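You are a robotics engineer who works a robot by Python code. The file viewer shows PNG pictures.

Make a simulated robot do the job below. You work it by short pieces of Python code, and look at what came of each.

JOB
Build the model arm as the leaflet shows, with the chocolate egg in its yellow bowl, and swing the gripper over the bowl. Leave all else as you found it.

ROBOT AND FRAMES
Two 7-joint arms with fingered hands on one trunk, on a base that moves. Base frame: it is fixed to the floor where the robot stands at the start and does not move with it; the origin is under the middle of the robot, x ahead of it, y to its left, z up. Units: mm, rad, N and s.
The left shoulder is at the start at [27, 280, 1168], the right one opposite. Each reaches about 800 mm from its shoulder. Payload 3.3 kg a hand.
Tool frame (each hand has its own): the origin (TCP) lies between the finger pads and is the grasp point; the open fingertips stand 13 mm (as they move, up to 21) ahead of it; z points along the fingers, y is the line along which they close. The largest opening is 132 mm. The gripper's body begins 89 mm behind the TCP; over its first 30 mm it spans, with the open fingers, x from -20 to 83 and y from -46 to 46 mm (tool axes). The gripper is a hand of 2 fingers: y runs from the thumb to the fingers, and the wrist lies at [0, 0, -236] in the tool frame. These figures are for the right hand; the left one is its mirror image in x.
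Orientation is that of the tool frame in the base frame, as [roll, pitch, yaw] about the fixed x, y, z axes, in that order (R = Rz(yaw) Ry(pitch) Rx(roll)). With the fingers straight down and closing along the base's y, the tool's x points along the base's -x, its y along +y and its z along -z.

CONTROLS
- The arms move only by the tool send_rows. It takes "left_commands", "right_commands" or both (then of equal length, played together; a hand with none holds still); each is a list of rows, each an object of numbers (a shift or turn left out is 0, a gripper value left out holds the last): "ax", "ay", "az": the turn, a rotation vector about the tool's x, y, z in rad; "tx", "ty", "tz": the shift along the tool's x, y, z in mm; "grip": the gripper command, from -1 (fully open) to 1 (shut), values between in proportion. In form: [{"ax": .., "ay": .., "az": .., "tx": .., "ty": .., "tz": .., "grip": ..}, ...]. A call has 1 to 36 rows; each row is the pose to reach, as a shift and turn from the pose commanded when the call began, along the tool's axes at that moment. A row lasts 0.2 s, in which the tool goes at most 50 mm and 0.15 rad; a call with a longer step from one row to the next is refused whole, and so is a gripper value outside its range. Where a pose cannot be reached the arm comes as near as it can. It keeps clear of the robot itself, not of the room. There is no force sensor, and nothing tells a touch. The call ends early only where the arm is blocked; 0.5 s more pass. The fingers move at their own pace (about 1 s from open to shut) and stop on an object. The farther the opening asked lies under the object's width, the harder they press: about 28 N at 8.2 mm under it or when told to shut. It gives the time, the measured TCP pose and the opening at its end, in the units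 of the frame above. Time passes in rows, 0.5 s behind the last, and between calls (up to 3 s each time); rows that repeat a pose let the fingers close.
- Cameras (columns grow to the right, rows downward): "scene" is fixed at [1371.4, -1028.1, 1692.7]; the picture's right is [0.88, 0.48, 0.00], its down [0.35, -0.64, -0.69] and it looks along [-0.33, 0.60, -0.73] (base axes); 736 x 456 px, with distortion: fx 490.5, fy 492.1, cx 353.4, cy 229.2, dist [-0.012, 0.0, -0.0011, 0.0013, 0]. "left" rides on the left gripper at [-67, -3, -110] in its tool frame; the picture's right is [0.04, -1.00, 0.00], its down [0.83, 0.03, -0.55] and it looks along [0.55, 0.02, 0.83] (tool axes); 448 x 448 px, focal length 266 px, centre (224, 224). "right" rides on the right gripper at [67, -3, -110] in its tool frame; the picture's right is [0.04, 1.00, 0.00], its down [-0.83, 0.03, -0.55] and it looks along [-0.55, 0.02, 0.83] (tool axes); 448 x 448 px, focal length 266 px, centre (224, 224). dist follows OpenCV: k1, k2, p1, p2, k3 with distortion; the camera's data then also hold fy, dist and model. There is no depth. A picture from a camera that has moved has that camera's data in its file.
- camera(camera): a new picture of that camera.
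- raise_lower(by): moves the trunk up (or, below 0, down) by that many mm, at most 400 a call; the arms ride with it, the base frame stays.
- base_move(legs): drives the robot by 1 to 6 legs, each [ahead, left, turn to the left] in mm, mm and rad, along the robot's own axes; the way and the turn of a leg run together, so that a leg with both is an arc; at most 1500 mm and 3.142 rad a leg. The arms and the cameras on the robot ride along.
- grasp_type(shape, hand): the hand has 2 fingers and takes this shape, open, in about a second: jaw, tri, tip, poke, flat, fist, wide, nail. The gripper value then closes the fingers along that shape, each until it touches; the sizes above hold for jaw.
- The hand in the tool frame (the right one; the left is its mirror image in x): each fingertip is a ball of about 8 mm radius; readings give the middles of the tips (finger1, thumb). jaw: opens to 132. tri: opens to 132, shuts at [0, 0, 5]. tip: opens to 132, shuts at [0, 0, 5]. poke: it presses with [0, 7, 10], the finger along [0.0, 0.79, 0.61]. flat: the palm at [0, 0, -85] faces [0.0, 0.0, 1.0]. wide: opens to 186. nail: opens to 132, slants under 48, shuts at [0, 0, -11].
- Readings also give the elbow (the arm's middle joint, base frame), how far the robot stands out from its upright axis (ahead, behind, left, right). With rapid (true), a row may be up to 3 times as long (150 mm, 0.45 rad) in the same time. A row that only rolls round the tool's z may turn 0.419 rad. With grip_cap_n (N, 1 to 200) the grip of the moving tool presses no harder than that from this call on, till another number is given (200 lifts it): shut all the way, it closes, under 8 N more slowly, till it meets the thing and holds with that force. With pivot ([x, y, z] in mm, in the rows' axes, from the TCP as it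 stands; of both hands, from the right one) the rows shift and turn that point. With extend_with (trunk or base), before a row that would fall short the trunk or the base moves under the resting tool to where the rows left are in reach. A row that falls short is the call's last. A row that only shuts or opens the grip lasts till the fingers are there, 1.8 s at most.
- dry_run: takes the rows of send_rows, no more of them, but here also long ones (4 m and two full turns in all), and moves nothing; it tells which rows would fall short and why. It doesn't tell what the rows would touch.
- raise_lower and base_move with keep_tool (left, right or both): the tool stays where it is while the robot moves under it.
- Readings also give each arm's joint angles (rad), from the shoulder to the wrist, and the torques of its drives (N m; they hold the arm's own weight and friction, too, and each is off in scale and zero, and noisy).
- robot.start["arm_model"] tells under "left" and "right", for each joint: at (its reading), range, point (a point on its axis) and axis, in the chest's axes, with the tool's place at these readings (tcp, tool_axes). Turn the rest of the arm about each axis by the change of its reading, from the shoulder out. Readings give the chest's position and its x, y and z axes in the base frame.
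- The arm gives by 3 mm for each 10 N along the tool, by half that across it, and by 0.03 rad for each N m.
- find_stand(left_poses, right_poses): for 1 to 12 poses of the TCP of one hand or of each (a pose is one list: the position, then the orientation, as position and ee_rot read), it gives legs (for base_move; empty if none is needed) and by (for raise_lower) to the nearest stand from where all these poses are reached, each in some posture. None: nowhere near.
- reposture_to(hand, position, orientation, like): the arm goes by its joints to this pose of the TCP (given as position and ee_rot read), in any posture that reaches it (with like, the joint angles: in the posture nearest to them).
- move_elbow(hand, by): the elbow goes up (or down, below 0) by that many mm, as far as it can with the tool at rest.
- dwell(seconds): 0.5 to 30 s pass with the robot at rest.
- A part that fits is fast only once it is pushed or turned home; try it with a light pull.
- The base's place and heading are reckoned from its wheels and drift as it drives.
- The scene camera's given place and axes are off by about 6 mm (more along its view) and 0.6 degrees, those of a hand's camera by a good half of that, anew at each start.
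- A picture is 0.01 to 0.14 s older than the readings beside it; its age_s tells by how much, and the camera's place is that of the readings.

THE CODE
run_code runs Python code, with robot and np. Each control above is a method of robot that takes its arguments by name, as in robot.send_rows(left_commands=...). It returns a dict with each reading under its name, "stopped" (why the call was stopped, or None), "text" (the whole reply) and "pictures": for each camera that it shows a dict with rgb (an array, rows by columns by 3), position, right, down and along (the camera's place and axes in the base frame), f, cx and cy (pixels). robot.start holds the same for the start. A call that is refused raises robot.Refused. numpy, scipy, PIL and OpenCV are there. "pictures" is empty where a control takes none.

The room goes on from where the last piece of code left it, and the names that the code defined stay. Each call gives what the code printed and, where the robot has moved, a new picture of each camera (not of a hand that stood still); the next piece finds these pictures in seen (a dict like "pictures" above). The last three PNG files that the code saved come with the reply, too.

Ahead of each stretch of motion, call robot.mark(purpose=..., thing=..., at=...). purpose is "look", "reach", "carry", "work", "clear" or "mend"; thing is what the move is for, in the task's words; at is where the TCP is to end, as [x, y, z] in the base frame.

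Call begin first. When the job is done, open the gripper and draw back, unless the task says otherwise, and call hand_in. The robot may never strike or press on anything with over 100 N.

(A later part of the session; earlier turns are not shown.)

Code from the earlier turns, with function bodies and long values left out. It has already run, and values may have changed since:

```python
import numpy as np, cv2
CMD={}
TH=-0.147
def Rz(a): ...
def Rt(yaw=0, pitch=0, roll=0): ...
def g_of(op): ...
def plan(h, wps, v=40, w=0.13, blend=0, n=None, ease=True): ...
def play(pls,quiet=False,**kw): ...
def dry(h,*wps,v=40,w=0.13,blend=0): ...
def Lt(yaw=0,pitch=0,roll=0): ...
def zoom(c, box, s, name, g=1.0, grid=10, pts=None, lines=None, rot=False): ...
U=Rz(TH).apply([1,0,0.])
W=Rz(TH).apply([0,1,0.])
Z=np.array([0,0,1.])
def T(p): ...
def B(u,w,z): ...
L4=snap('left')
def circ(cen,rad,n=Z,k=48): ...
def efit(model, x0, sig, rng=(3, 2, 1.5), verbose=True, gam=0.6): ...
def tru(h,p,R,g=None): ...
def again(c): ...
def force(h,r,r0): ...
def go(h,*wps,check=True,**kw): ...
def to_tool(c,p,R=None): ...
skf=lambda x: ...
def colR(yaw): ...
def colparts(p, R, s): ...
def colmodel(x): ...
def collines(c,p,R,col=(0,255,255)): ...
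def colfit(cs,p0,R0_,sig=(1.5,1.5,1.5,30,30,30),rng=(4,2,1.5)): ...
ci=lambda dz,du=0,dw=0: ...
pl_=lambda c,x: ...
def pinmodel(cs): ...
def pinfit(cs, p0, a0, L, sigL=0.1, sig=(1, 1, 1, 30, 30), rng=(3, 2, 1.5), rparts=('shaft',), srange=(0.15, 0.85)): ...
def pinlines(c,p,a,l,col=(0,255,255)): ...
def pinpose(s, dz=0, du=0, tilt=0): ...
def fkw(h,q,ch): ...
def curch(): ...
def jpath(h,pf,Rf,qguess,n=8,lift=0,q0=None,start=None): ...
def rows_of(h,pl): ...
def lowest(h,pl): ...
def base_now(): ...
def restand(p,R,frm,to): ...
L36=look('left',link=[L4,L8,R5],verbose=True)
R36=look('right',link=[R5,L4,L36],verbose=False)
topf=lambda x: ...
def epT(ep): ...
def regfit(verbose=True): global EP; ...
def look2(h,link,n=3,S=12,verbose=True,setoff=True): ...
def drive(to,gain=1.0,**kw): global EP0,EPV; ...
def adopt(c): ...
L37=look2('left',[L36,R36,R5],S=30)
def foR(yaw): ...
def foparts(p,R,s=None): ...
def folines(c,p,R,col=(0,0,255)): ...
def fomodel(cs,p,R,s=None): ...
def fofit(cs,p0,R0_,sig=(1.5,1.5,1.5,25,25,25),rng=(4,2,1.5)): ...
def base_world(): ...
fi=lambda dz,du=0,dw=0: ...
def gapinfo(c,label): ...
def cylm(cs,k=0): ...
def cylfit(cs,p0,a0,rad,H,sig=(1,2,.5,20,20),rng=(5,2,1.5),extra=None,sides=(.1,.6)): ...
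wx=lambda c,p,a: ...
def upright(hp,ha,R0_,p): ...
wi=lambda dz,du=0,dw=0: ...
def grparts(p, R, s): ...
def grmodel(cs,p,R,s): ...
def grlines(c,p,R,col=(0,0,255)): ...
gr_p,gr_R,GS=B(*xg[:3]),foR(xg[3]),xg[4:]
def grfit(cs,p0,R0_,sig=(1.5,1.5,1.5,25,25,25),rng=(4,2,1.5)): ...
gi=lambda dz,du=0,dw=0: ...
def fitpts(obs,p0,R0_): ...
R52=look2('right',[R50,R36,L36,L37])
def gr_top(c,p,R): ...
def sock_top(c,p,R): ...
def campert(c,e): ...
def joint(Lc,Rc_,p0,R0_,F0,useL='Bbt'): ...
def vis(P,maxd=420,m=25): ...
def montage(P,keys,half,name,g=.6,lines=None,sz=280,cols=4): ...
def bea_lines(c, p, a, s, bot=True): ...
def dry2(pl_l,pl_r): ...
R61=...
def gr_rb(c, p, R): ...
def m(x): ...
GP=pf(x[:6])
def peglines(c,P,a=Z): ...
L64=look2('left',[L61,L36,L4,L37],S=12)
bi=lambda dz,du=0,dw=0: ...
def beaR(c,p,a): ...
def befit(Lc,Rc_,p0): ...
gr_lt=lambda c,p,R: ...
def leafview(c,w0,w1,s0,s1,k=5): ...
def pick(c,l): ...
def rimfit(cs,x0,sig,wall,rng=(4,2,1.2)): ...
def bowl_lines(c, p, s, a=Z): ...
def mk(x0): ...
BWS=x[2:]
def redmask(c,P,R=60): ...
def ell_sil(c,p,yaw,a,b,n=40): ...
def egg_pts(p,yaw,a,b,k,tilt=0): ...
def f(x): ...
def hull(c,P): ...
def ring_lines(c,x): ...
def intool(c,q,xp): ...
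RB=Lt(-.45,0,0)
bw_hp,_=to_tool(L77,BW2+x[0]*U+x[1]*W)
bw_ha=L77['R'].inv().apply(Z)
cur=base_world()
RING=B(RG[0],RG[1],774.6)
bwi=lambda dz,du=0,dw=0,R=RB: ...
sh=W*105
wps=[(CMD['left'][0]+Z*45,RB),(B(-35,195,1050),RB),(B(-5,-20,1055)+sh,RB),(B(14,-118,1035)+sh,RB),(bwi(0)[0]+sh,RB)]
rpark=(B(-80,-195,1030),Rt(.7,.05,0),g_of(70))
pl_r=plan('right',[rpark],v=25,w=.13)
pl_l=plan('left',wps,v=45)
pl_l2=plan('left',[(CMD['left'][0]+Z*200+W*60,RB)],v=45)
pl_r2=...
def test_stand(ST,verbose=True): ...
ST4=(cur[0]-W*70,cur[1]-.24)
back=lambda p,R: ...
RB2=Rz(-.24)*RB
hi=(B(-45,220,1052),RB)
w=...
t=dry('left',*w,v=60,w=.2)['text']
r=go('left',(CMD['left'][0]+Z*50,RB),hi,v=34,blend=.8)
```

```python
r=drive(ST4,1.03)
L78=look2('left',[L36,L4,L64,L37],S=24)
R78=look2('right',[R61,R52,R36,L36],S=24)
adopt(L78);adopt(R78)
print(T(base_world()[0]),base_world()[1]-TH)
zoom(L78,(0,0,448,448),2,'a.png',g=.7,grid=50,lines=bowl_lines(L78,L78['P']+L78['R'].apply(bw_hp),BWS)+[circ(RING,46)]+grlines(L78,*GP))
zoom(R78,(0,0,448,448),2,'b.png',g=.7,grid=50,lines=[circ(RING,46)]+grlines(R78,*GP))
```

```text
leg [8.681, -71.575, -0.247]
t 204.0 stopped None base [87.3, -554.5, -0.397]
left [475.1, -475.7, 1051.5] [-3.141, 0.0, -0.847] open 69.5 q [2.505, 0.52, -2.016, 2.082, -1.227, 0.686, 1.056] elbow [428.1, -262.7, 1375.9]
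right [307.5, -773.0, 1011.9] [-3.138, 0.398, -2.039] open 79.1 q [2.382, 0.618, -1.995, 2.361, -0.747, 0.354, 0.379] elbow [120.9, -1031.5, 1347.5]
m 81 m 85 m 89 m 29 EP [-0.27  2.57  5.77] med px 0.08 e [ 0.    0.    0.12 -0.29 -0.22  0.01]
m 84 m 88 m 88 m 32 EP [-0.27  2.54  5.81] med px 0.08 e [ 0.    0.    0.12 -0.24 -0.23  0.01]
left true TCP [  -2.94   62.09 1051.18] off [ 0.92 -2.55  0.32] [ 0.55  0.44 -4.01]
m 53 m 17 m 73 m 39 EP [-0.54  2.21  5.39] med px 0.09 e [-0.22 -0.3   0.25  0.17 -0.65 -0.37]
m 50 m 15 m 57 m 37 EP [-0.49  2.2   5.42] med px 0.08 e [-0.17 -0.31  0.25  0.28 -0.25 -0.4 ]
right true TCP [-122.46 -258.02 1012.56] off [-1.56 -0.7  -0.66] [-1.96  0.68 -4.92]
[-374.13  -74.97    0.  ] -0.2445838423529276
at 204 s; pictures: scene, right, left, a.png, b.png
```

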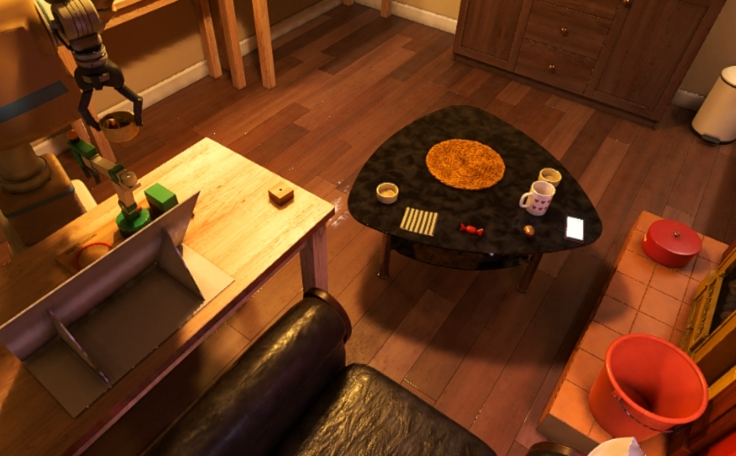

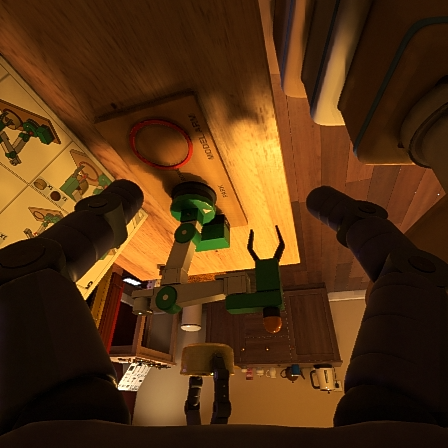

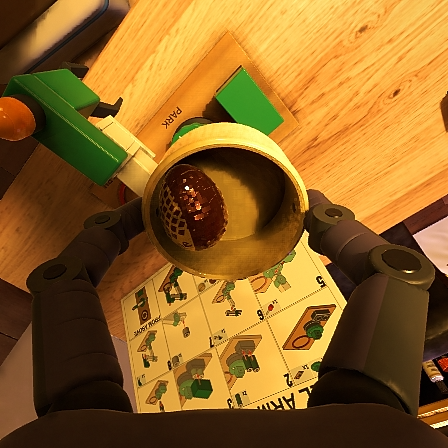

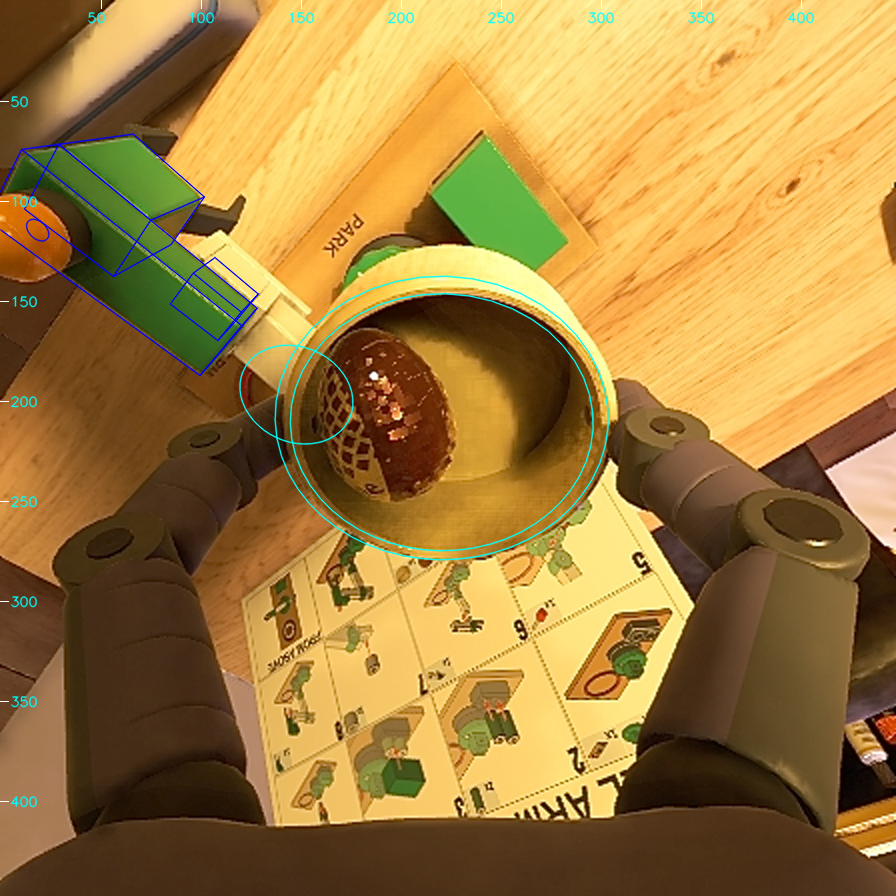

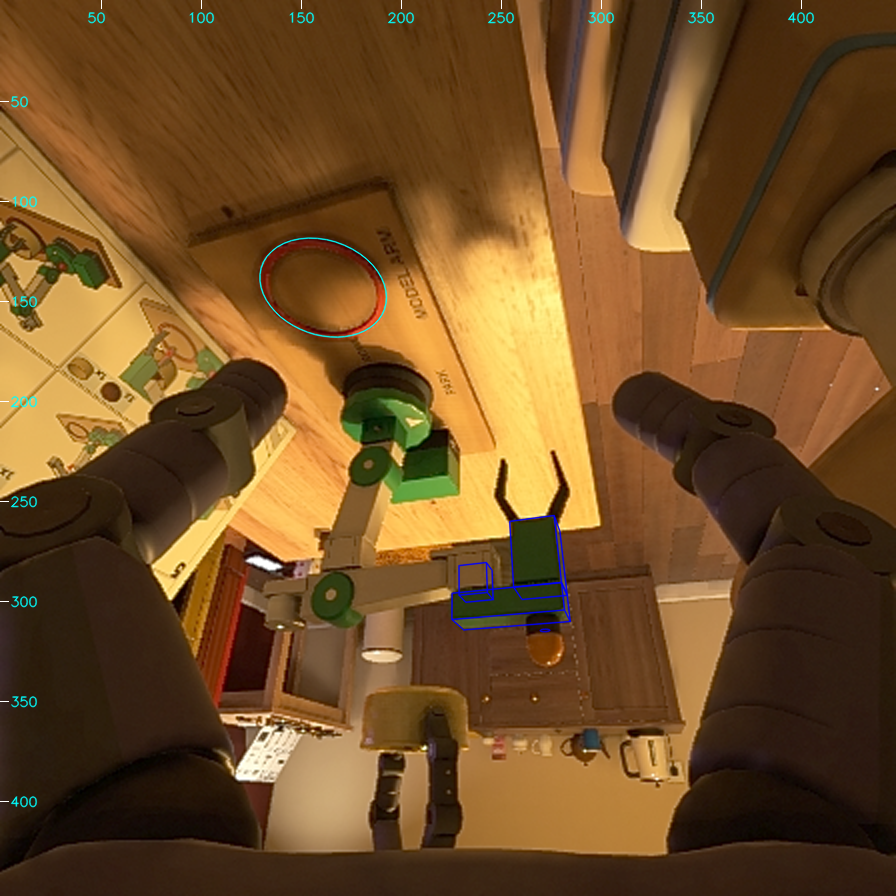

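```python
p0=L78['P']+L78['R'].apply(bw_hp)
x=efit(lambda x:[(L78,l) for l in bowl_lines(L78,p0+x[0]*U+x[1]*W+x[2]*Z,BWS)],[0,0,0],[2,2,.5],rng=(3.5,2,1.5))
bw_hp,_=to_tool(L78,p0+x[0]*U+x[1]*W+x[2]*Z);print(bw_hp)
RB2=Lt(-.69,0,0)
bwi=lambda dz,du=0,dw=0:upright(bw_hp,bw_ha,RB2,RING+Z*dz+U*du+W*dw)
wps=[(B(5,-50,1052),RB2),(B(15,-122,1025),RB2),bwi(15)]
pl=plan('left',wps,v=32,blend=1);print([T(q[0]).round(0).tolist() for q in pl])
robot.mark(purpose='carry',thing='yellow bowl with the egg into the red ring',at=[float(x) for x in bwi(0)[0]])
r=go('left',*wps,v=32,blend=1);r0=r
print('elbow',T(np.array(r['left_elbow'])))
L79=look2('left',[L36,L37,R52,R36],S=12)
R79=again(R78)
pb_=L79['P']+L79['R'].apply(bw_hp);print('bowl',T(pb_),'ring',T(RING))
zoom(L79,(104,70,344,310),3.5,'a.png',g=.6,lines=bowl_lines(L79,pb_,BWS)+[(circ(RING+Z*2.3,46),(0,0,255)),(circ(RING+Z*2.3,40),(0,0,255))])
zoom(R79,(100,90,240,230),6,'b.png',g=.6,lines=bowl_lines(R79,pb_,BWS)+[(circ(RING+Z*2.3,46),(0,0,255)),(circ(pb_,36.5),(0,255,0))])
```

```text
fit [1.57, 1.34, 0.07] med res 0.25
[-0.63 -1.6  29.06]
[[-2.0, 47.0, 1051.0], [0.0, 16.0, 1052.0], [2.0, -14.0, 1052.0], [5.0, -44.0, 1050.0], [8.0, -73.0, 1043.0], [12.0, -100.0, 1032.0], [14.0, -117.0, 1013.0], [15.0, -122.0, 986.0], [15.0, -123.0, 956.0], [15.0, -123.0, 925.0], [15.0, -124.0, 895.0], [16.0, -124.0, 864.0], [16.0, -124.0, 834.0], [16.0, -125.0, 819.0]]
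t 207.2 stopped None base [87.4, -554.2, -0.396]
left [466.7, -664.2, 819.6] [-3.141, 0.0, -0.837] open 69.0 q [1.812, -0.155, -2.164, 1.4, -0.981, 0.304, 1.143] elbow [452.6, -476.9, 1220.8]
left err [ 1.45 -3.74  0.94] [-0.81  2.58  0.  ] mrad
elbow [ -23.74   55.22 1220.8 ]
m 36 m 36 m 19 m 23 EP [-0.84  2.47  5.37] med px 0.08 e [-0.57  0.44 -0.95  0.59  0.49  0.05]
left true TCP [  16.53 -124.96  817.78] off [-0.8   0.57  0.88] [-0.61 -3.01 -4.72]
bowl [  17.05 -123.27  788.72] ring [  16.28 -122.82  774.6 ]
at 207 s; pictures: scene, left, a.png, b.png
```

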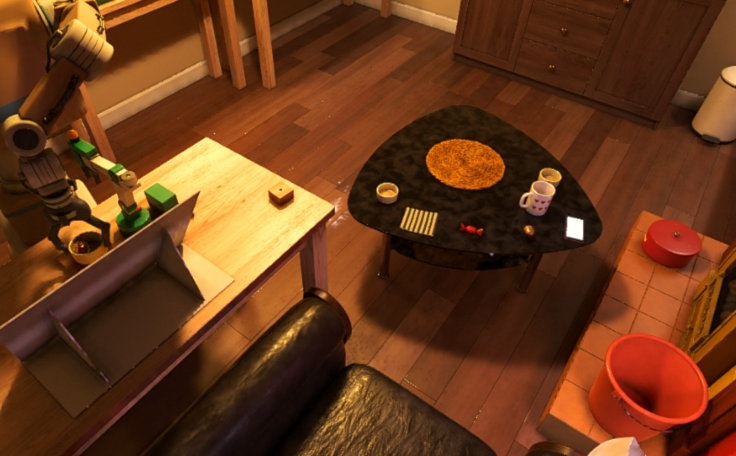

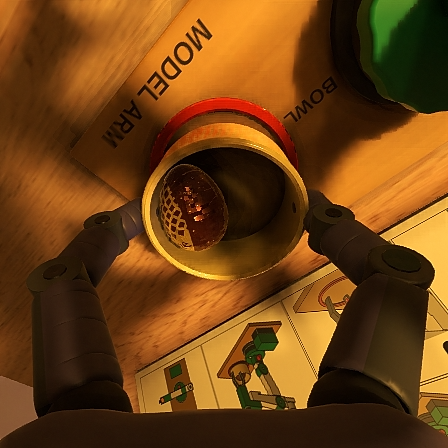

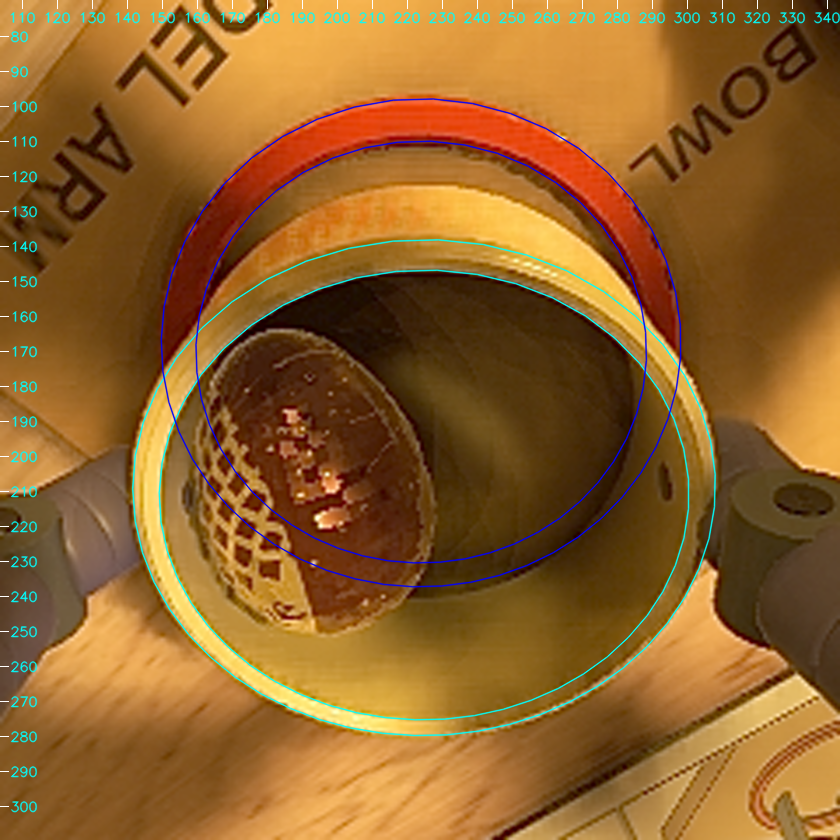

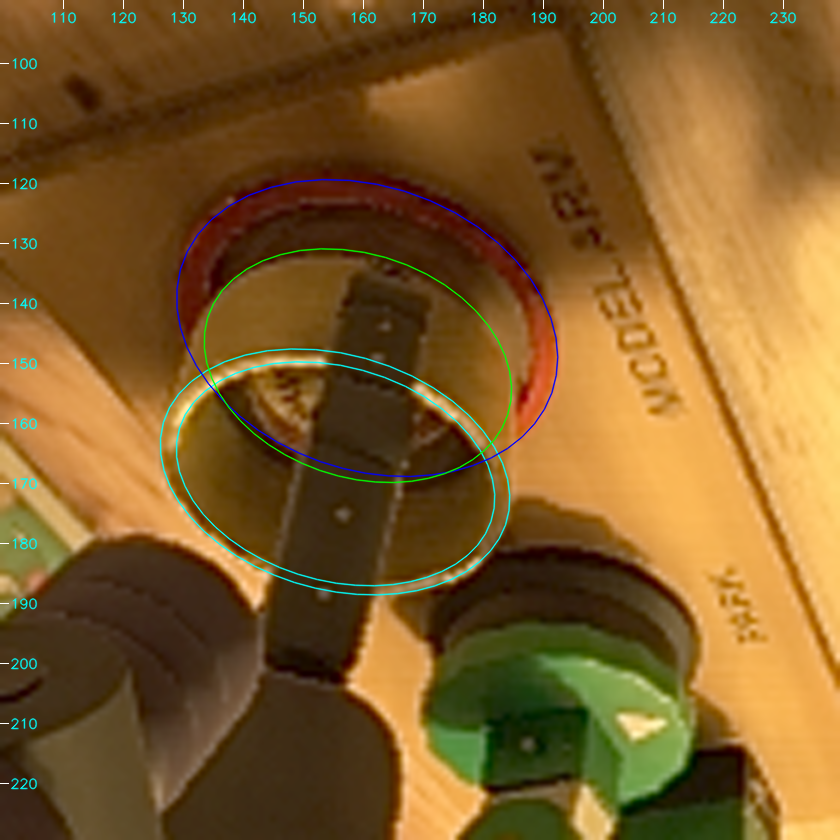

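```python
r=go('left',bwi(5),bwi(-1.3),v=5,ease=False)
force('left',r,r0)
L80=look2('left',[L79,L36],S=8)
pb_=L80['P']+L80['R'].apply(bw_hp);print('bowl',T(pb_))
R80=again(R78)
zoom(L80,(104,70,344,310),3.5,'a.png',g=.6,lines=bowl_lines(L80,pb_,BWS))
zoom(R80,(100,90,240,230),6,'b.png',g=.5)
```

```text
t 208.5 stopped None base [87.4, -554.2, -0.396]
left [465.8, -663.4, 803.1] [-3.133, -0.008, -0.845] open 69.0 q [1.778, -0.162, -2.182, 1.398, -0.967, 0.26, 1.14] elbow [452.9, -479.7, 1210.2]
left err [ 1.34 -3.51 -0.14] [-0.83 -5.7  -3.25] mrad
push force (u,w,z) [-0.27 -0.23 -2.5 ]
m 76 m 37 EP [-0.76  2.64  5.26] med px 0.08 e [ 0.2   0.47  0.21 -0.85 -0.6  -0.33]
left true TCP [  15.34 -124.18  803.07] off [-0.53  0.2   0.17] [ 1.8   5.93 -1.44]
bowl [  16.23 -122.52  774.01]
at 208 s; pictures: scene, left, a.png, b.png
```

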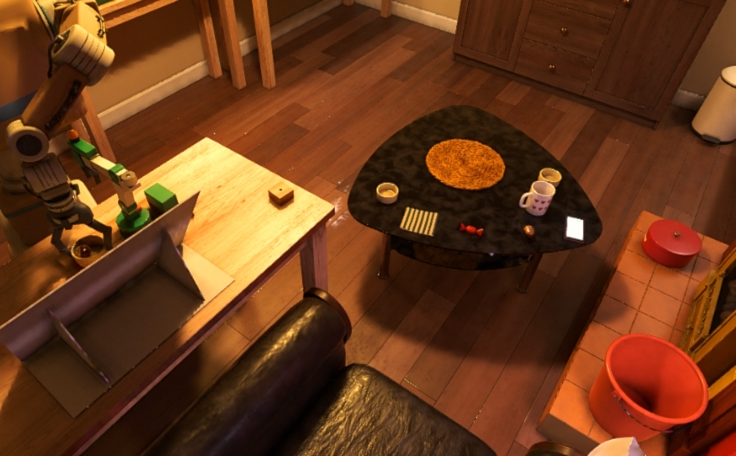

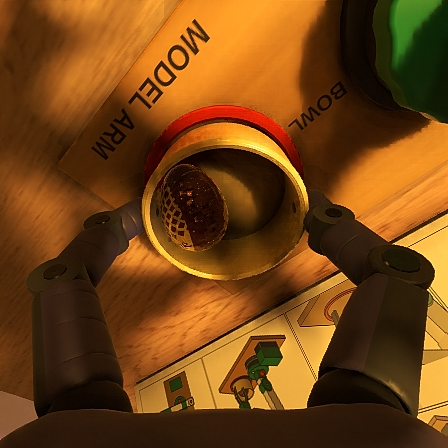

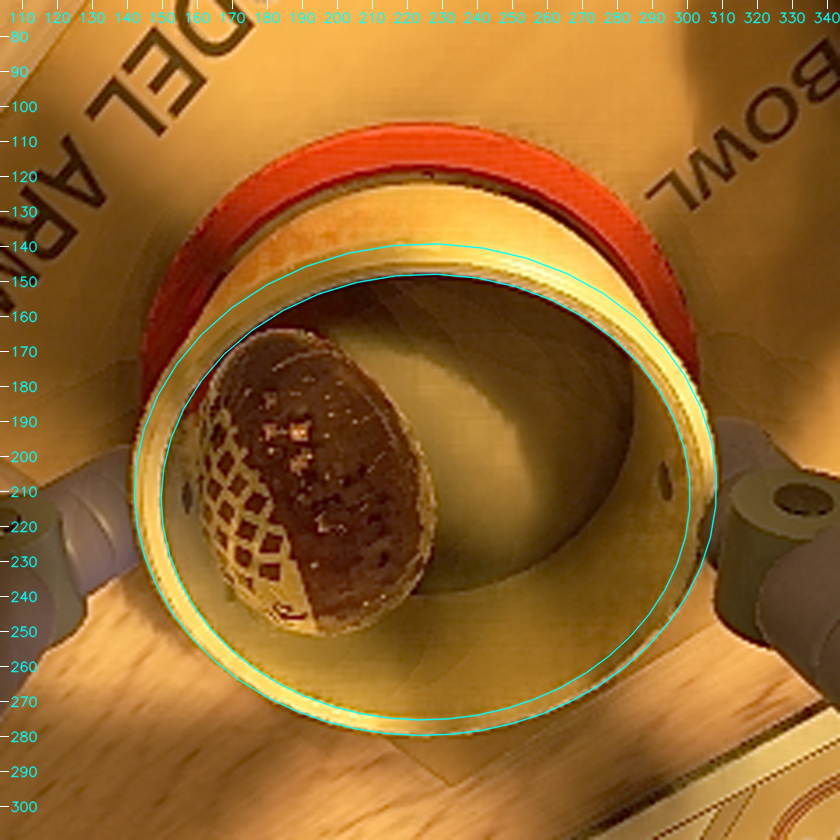

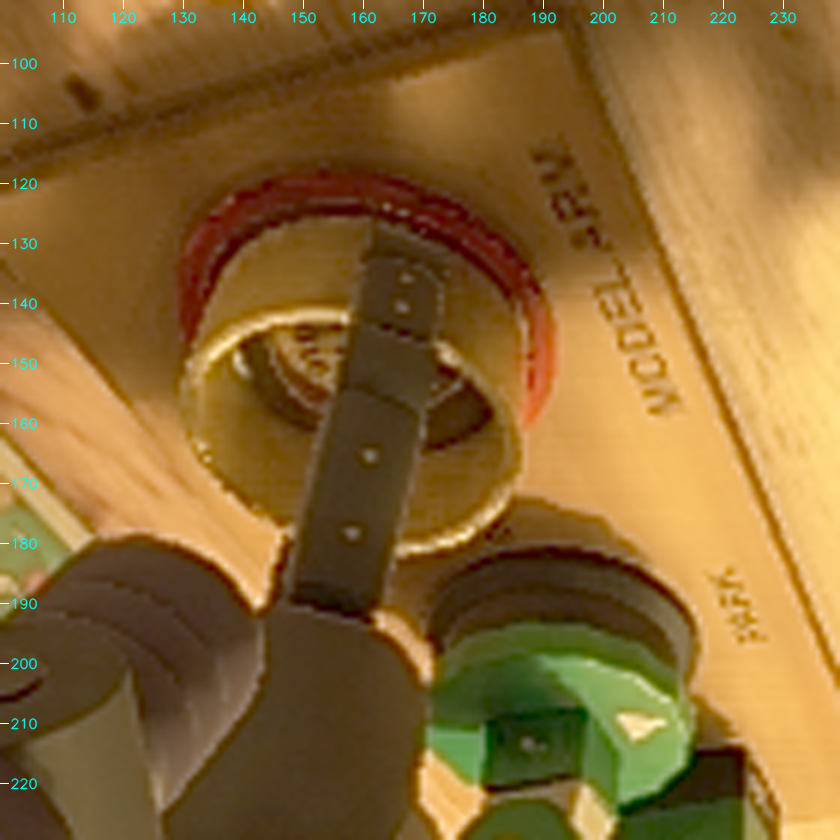

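```python
AX=B(15,2.2,0)
def pusher(th,gap=0,r_=82,z=985):
    # th: direction of the model's arm, 0 = -U, pi/2 = -W
    Q=Rz(th);R=Lt(-np.pi/2+th,.1,0)
    ball=AX+Q.apply(-U*r_+W*(21+gap))+Z*(z-4.5)
    return tru('left',ball-R.apply([0,0,4.5]),R,1.0)
th0=.033
p,R=CMD['left']
robot.mark(purpose='clear',thing='yellow bowl',at=[float(x) for x in p+Z*50])
r=play({'left':[(p+Z*.5,R,g_of(92))]},quiet=True);print(r['left_opening'])
wps=[(p+Z*50,R,g_of(92)),(B(14,-118,955),Lt(-.7,0,0),g_of(50)),(B(-15,-72,1028),Lt(-1.05,.04,0),g_of(15)),(B(-55,12,1036),Lt(-1.45,.1,0),1.0),pusher(th0,16,z=1015),pusher(th0,8)]
pl=plan('left',wps,v=34,blend=.7);print([T(q[0]).round(0).tolist() for q in pl])
t=dry('left',*wps,*[pusher(a) for a in np.linspace(th0,1.58,8)],v=34,blend=.7)['text']
```

```text
left err [ 1.04 -3.61 -0.34] [-2.16 -4.21 -3.26] mrad
93.4
[[15.0, -124.0, 820.0], [15.0, -124.0, 852.0], [15.0, -122.0, 884.0], [14.0, -120.0, 916.0], [13.0, -117.0, 947.0], [6.0, -106.0, 974.0], [-4.0, -90.0, 1000.0], [-14.0, -72.0, 1022.0], [-26.0, -50.0, 1030.0], [-38.0, -24.0, 1033.0], [-50.0, 1.0, 1034.0], [-62.0, 24.0, 1024.0], [-69.0, 33.0, 1001.0], [-68.0, 29.0, 985.0]]
every row is in reach
left fingertips at the last pose, as now bent (base frame): [[443.0, -669.0, 979.0], [459.0, -561.0, 980.0]]
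at 210 s; pictures: scene, left
```

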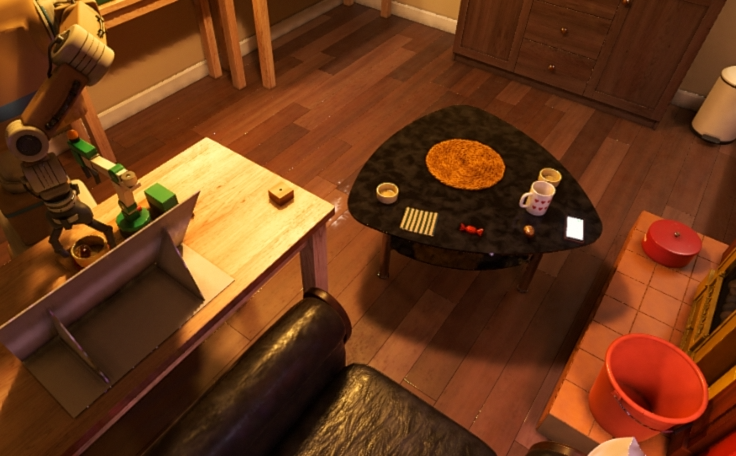

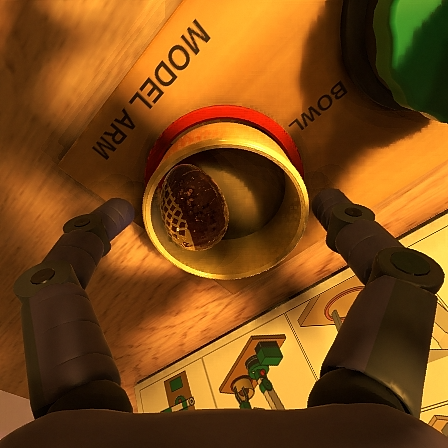

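```python
robot.mark(purpose='reach',thing="model arm's gripper, to swing it",at=[float(x) for x in wps[-1][0]])
r=go('left',*wps,v=34,blend=.7);r0=r
L81=look2('left',[L64,L36,L37,L78],S=12)
R81=again(R78)
print(r['left_fingertips'],[T(L81['P']+L81['R'].apply(t)) for t in L81['tips']])
zoom(L81,(104,100,364,330),3.5,'a.png',g=.6,lines=grlines(L81,*GP,col=(255,255,0)))
zoom(R81,(100,100,320,350),3.5,'b.png',g=.6,lines=grlines(R81,*GP,col=(255,255,0))+bowl_lines(R81,RING,BWS))
```

```text
t 213.0 stopped None base [87.4, -554.2, -0.396]
left [404.6, -497.3, 984.0] [3.135, -0.096, -1.69] open 0.0 q [2.316, 0.536, -1.874, 2.416, -1.065, 0.407, 0.628] elbow [458.1, -270.2, 1343.9]
left err [ 0.09 -1.06 -1.15] [ 2.92  0.13 -4.41] mrad
m 35 m 22 m 13 m 75 EP [-0.81  2.51  5.35] med px 0.08 e [-0.14 -0.48 -0.42 -0.91  0.92  0.08]
left true TCP [-68.63  30.24 984.82] off [-0.03 -1.2   0.33] [-1.16 -0.67 -1.02]
[[-0.3, 5.6, 4.9], [-0.7, -4.6, 4.5]] [array([-74.25,  29.87, 979.95]), array([-64.07,  30.64, 980.24])]
at 213 s; pictures: scene, left, a.png, b.png
```

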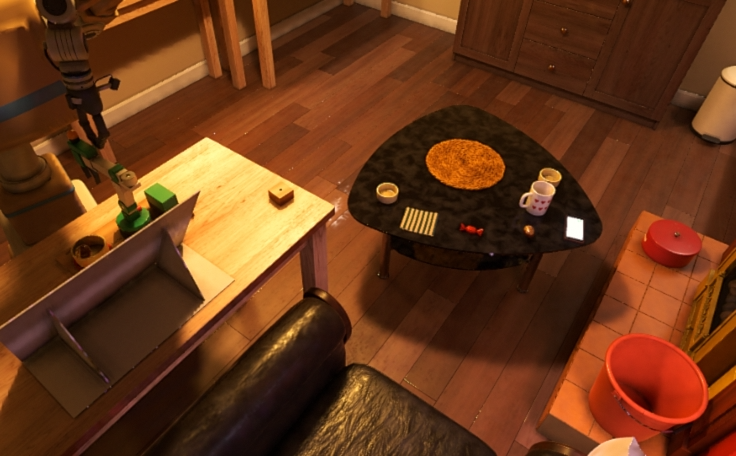

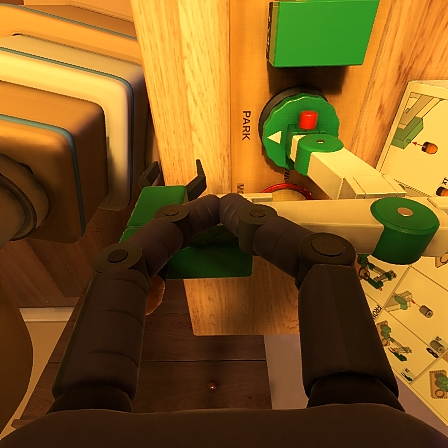

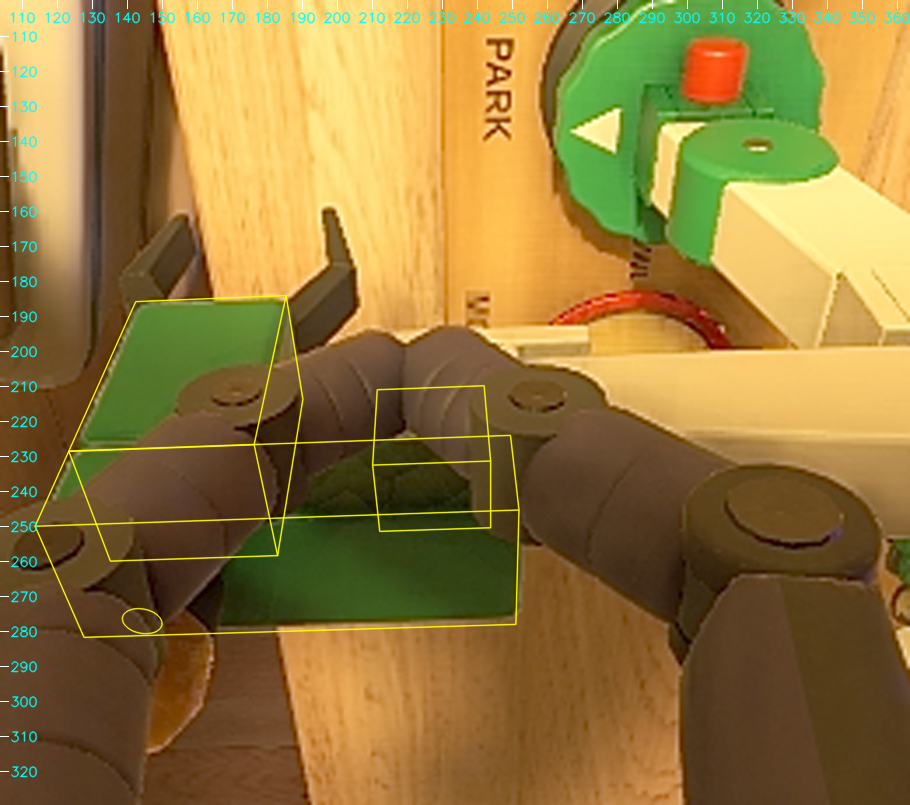

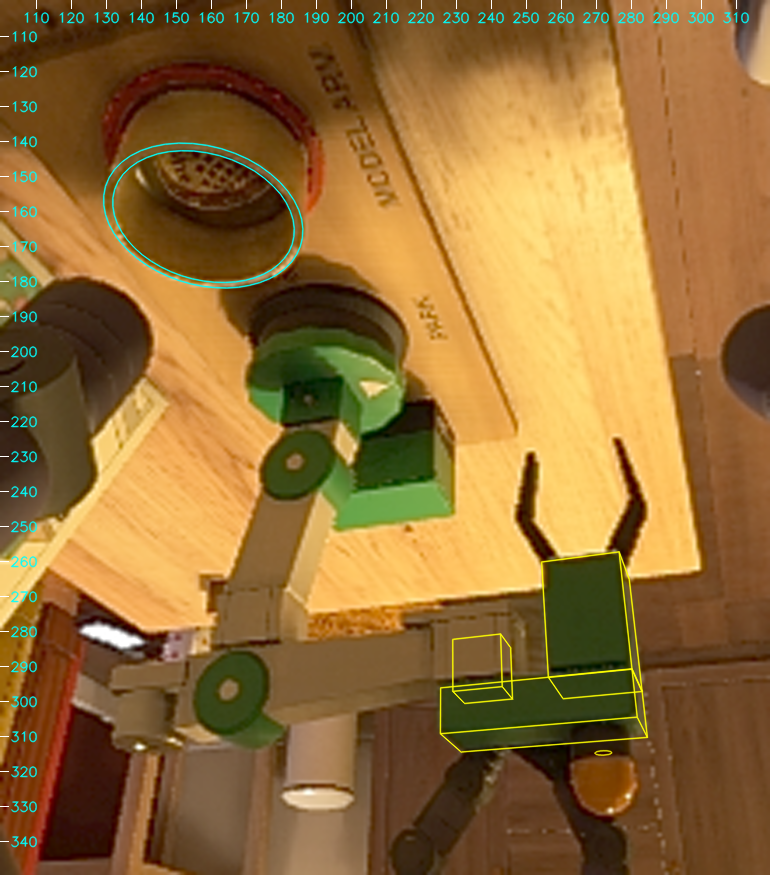

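```python
robot.mark(purpose='work',thing='swing the gripper over the bowl',at=[float(x) for x in pusher(1.58)[0]])
r=go('left',pusher(th0,0),pusher(th0+.05),v=4.5,ease=False)
force('left',r,r0)
L82=look2('left',[L81,L64,L36],S=8)
R82=again(R78)
def swung(th): Q=Rz(th-th0);return AX+Q.apply(GP[0]-AX),Q*GP[1]
zoom(L82,(104,100,364,330),3.5,'a.png',g=.6,lines=grlines(L82,*swung(th0+.05),col=(255,255,0)))
zoom(R82,(100,100,320,350),3.5,'b.png',g=.6,lines=grlines(R82,*swung(th0+.05),col=(255,255,0))+bowl_lines(R82,RING,BWS))
```

```text
t 214.3 stopped None base [87.4, -554.2, -0.396]
left [402.6, -510.7, 984.5] [-3.139, -0.098, -1.643] open 0.0 q [2.306, 0.48, -1.857, 2.393, -1.063, 0.389, 0.71] elbow [460.3, -286.9, 1343.8]
left err [-0.07 -1.13 -0.81] [ 2.98 -2.04 -6.92] mrad
push force (u,w,z) [ 0.7  -0.85 -0.82]
m 106 m 41 m 21 EP [-0.76  2.46  5.52] med px 0.08 e [ 0.27 -0.23  0.96 -1.2  -0.22  0.81]
left true TCP [-68.49  15.95 985.1 ] off [ 0.08 -0.38  0.21] [-1.2   3.91  0.28]
at 214 s; pictures: scene, left, a.png, b.png
```

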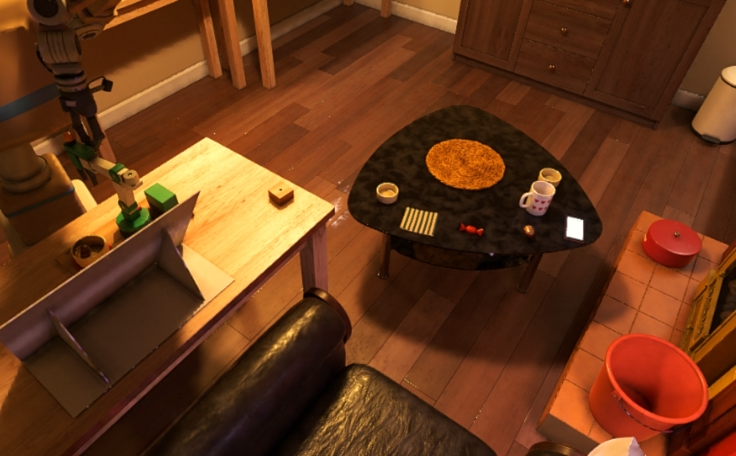

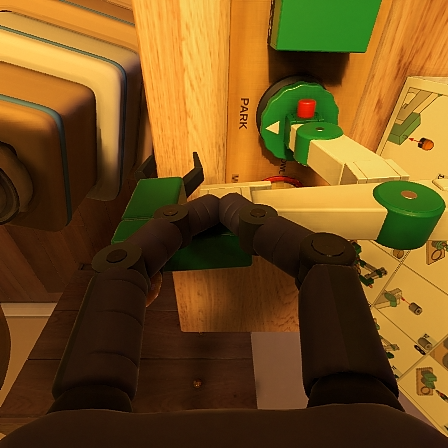

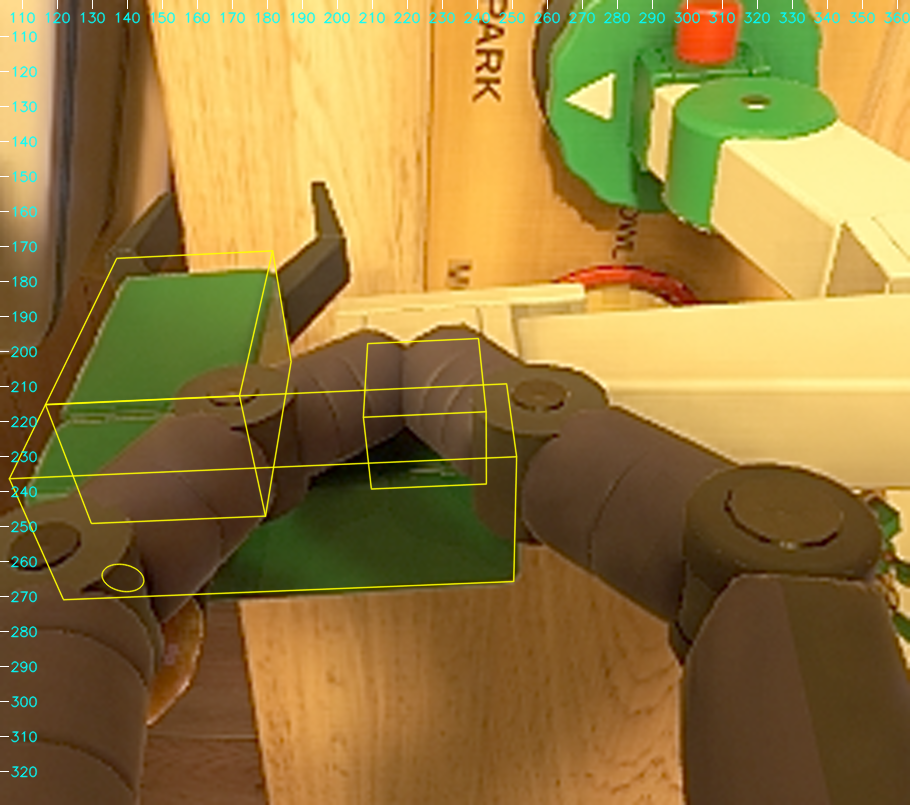

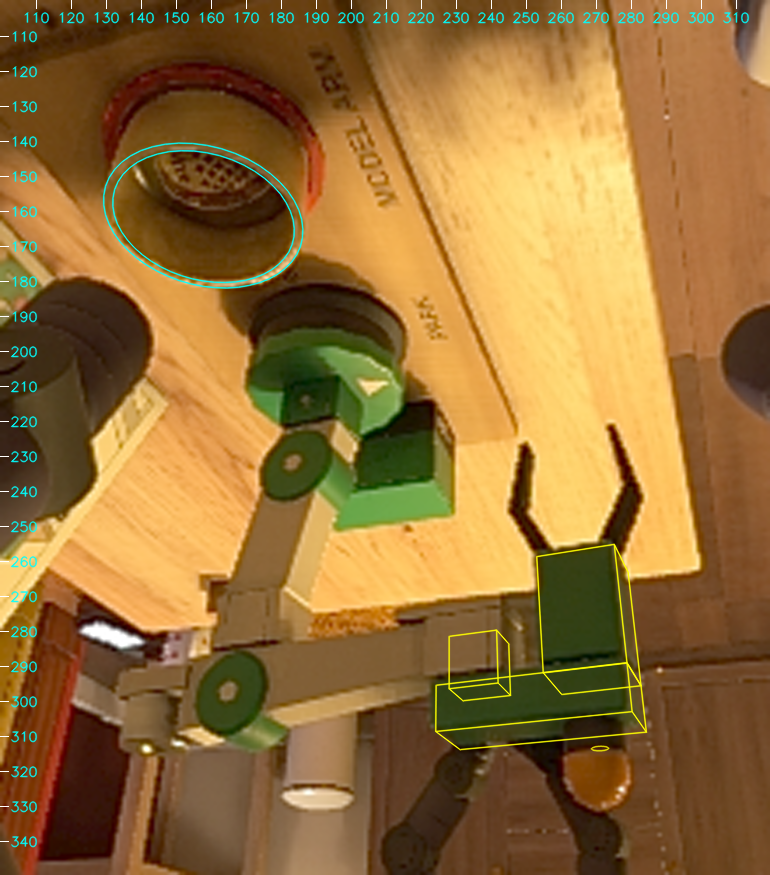

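```python
def thfit(cs,th,extra=None):
    for c in cs: c['fim']=cv2.GaussianBlur((c['rgb']/255.)**.5,(0,0),.5)
    return efit(lambda x:grmodel([(c,'b') for c in cs],*swung(x[0]*1e-3),GS),[th*1e3],[60],rng=(5,3,1.5))[0]*1e-3
th1=thfit([L82,R82],th0+.07);lead=th1-(th0+.05);print(th1,lead)
thT=float(np.arctan2(-(RING-AX)@W,-(RING-AX)@U));print('target',thT)
a0=th0+.05;a1=thT-lead-.035
wt=np.r_[.4,.8,np.ones(12),.7,.4,.2];angs=a0+(a1-a0)*np.cumsum(wt)/wt.sum()
pl=[pusher(a) for a in angs]
t=robot.dry_run(left_commands=rows_of('left',pl))['text'];assert 'every row is in reach' in t,t
r=play({'left':pl})
L83=look2('left',[L81,L64,L36,R52],S=12)
R83=again(R78)
th2=thfit([R83],a1+lead);print(th2)
zoom(L83,(84,80,364,330),3.2,'a.png',g=.6,lines=grlines(L83,*swung(th2),col=(255,255,0))+bowl_lines(L83,RING,BWS))
zoom(R83,(60,100,300,350),3.5,'b.png',g=.6,lines=grlines(R83,*swung(th2),col=(255,255,0))+bowl_lines(R83,RING,BWS))
```

```text
fit [117.02] med res 0.25
0.11701580944106646 0.034015809441066455
target 1.5810124794896747
t 218.2 stopped None base [87.4, -554.2, -0.396]
left [444.7, -613.3, 984.7] [3.14, -0.094, -0.213] open 0.0 q [2.218, 0.084, -1.866, 1.866, -1.196, 0.428, 1.965] elbow [445.1, -403.4, 1337.6]
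left err [-0.79 -2.01 -0.49] [ 0.88  2.29 -7.64] mrad
m 21 m 67 m 79 m 82 EP [-0.68  2.51  5.42] med px 0.08 e [ 0.43  0.25 -0.4  -0.66 -0.19 -0.51]
left true TCP [-11.58 -78.71 985.35] off [ 0.47 -0.13 -0.16] [-0.41 -1.42  2.52]
fit [1528.77] med res 0.61
1.5287652714611093
at 218 s; pictures: scene, left, a.png, b.png
```

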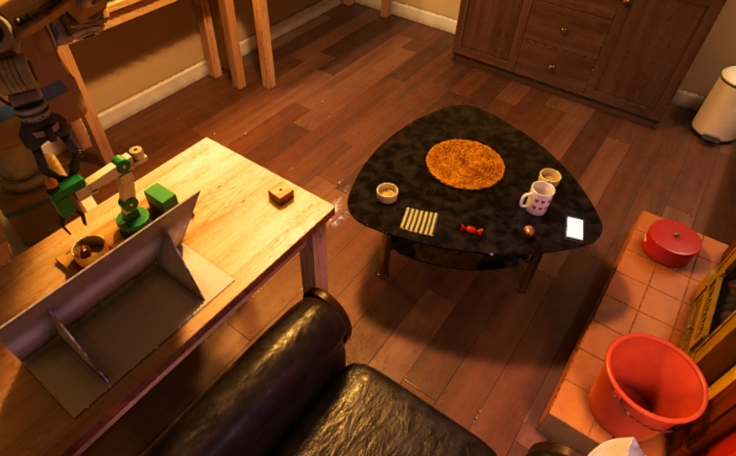

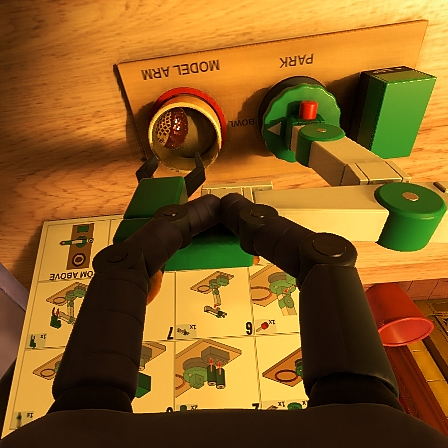

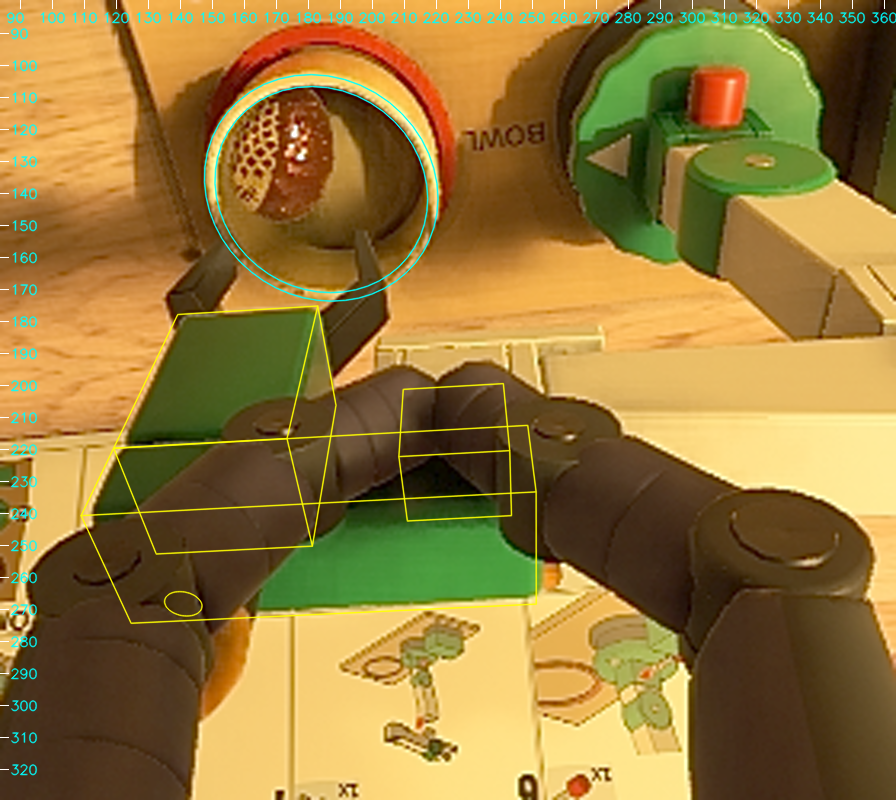

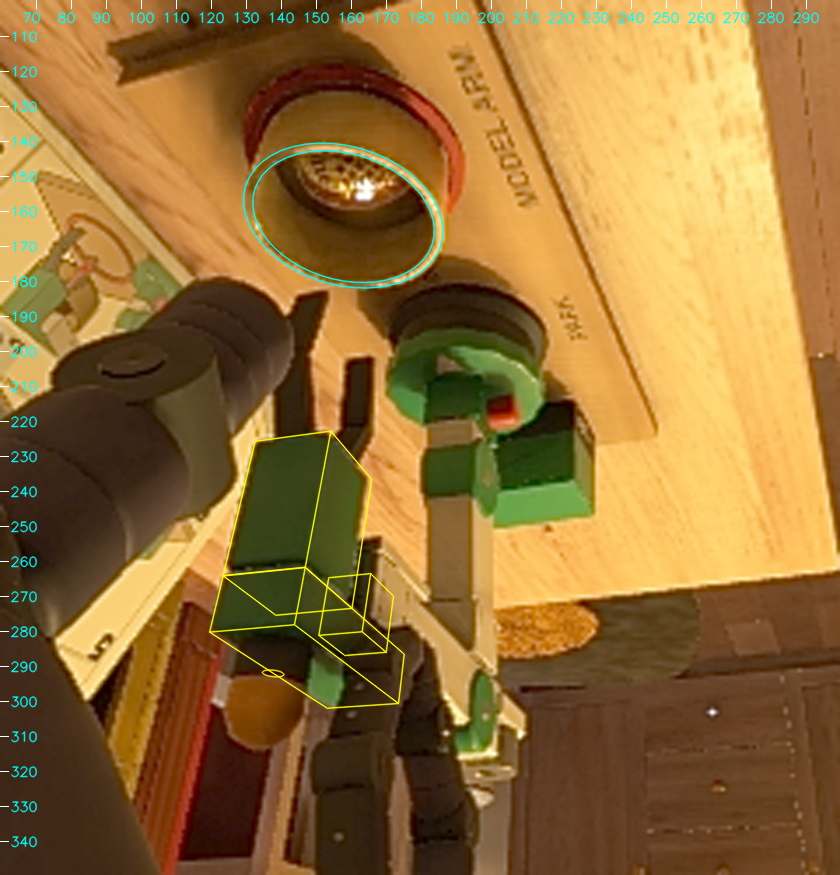

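```python
a2=a1+(thT-th2)
r=play({'left':[pusher(a1+(a2-a1)*f) for f in (.5,1)]})
p,R=CMD['left']
end=B(-105,10,1065)
wps=[(p-U*22+Z*8,R,1.0),(B(-65,-45,1030),R,g_of(50)),(end,Lt(-.3,.05,0),g_of(110))]
robot.mark(purpose='clear',thing='model arm',at=[float(x) for x in end])
r=go('left',*wps,v=24,blend=.6)
L84=look2('left',[L83,L64,L36,R52],S=12)
R84=again(R78)
th3=thfit([R84,L84],thT);print(th3,thT,'gripper over',T(swung(th3)[0]+swung(th3)[1].apply([-45,0,0])),'bowl',T(RING))
zoom(L84,(0,0,448,448),2.2,'a.png',g=.65,grid=50)
zoom(R84,(60,100,300,350),3.5,'b.png',g=.55)
```

```text
t 219.1 stopped None base [87.4, -554.2, -0.396]
left [449.8, -615.6, 985.1] [3.139, -0.104, -0.157] open 0.0 q [2.213, 0.073, -1.868, 1.847, -1.206, 0.421, 2.009] elbow [441.2, -406.6, 1337.9]
left err [-0.09 -2.7   0.28] [-2.75 -2.13 -6.24] mrad
t 221.8 stopped None base [87.4, -554.2, -0.396]
left [367.2, -511.3, 1064.7] [3.14, -0.05, -0.453] open 109.2 q [2.464, 0.398, -1.585, 2.342, -1.194, 0.73, 2.03] elbow [423.5, -296.6, 1387.6]
left err [ 1.6  -1.57 -0.3 ] [-1.43  0.69 -6.08] mrad
m 40 m 86 m 77 m 68 EP [-0.68  2.58  5.4 ] med px 0.08 e [-0.01  0.45  0.17 -0.04 -0.36  0.03]
left true TCP [-104.79   10.83 1064.81] off [-0.33 -0.79  0.19] [ 0.89 -0.12 -0.21]
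fit [1595.55] med res 0.27
1.5955546357287216 1.5810124794896747 gripper over [  17.47 -123.47  972.66] bowl [  16.28 -122.82  774.6 ]
at 222 s; pictures: scene, left, a.png, b.png
```

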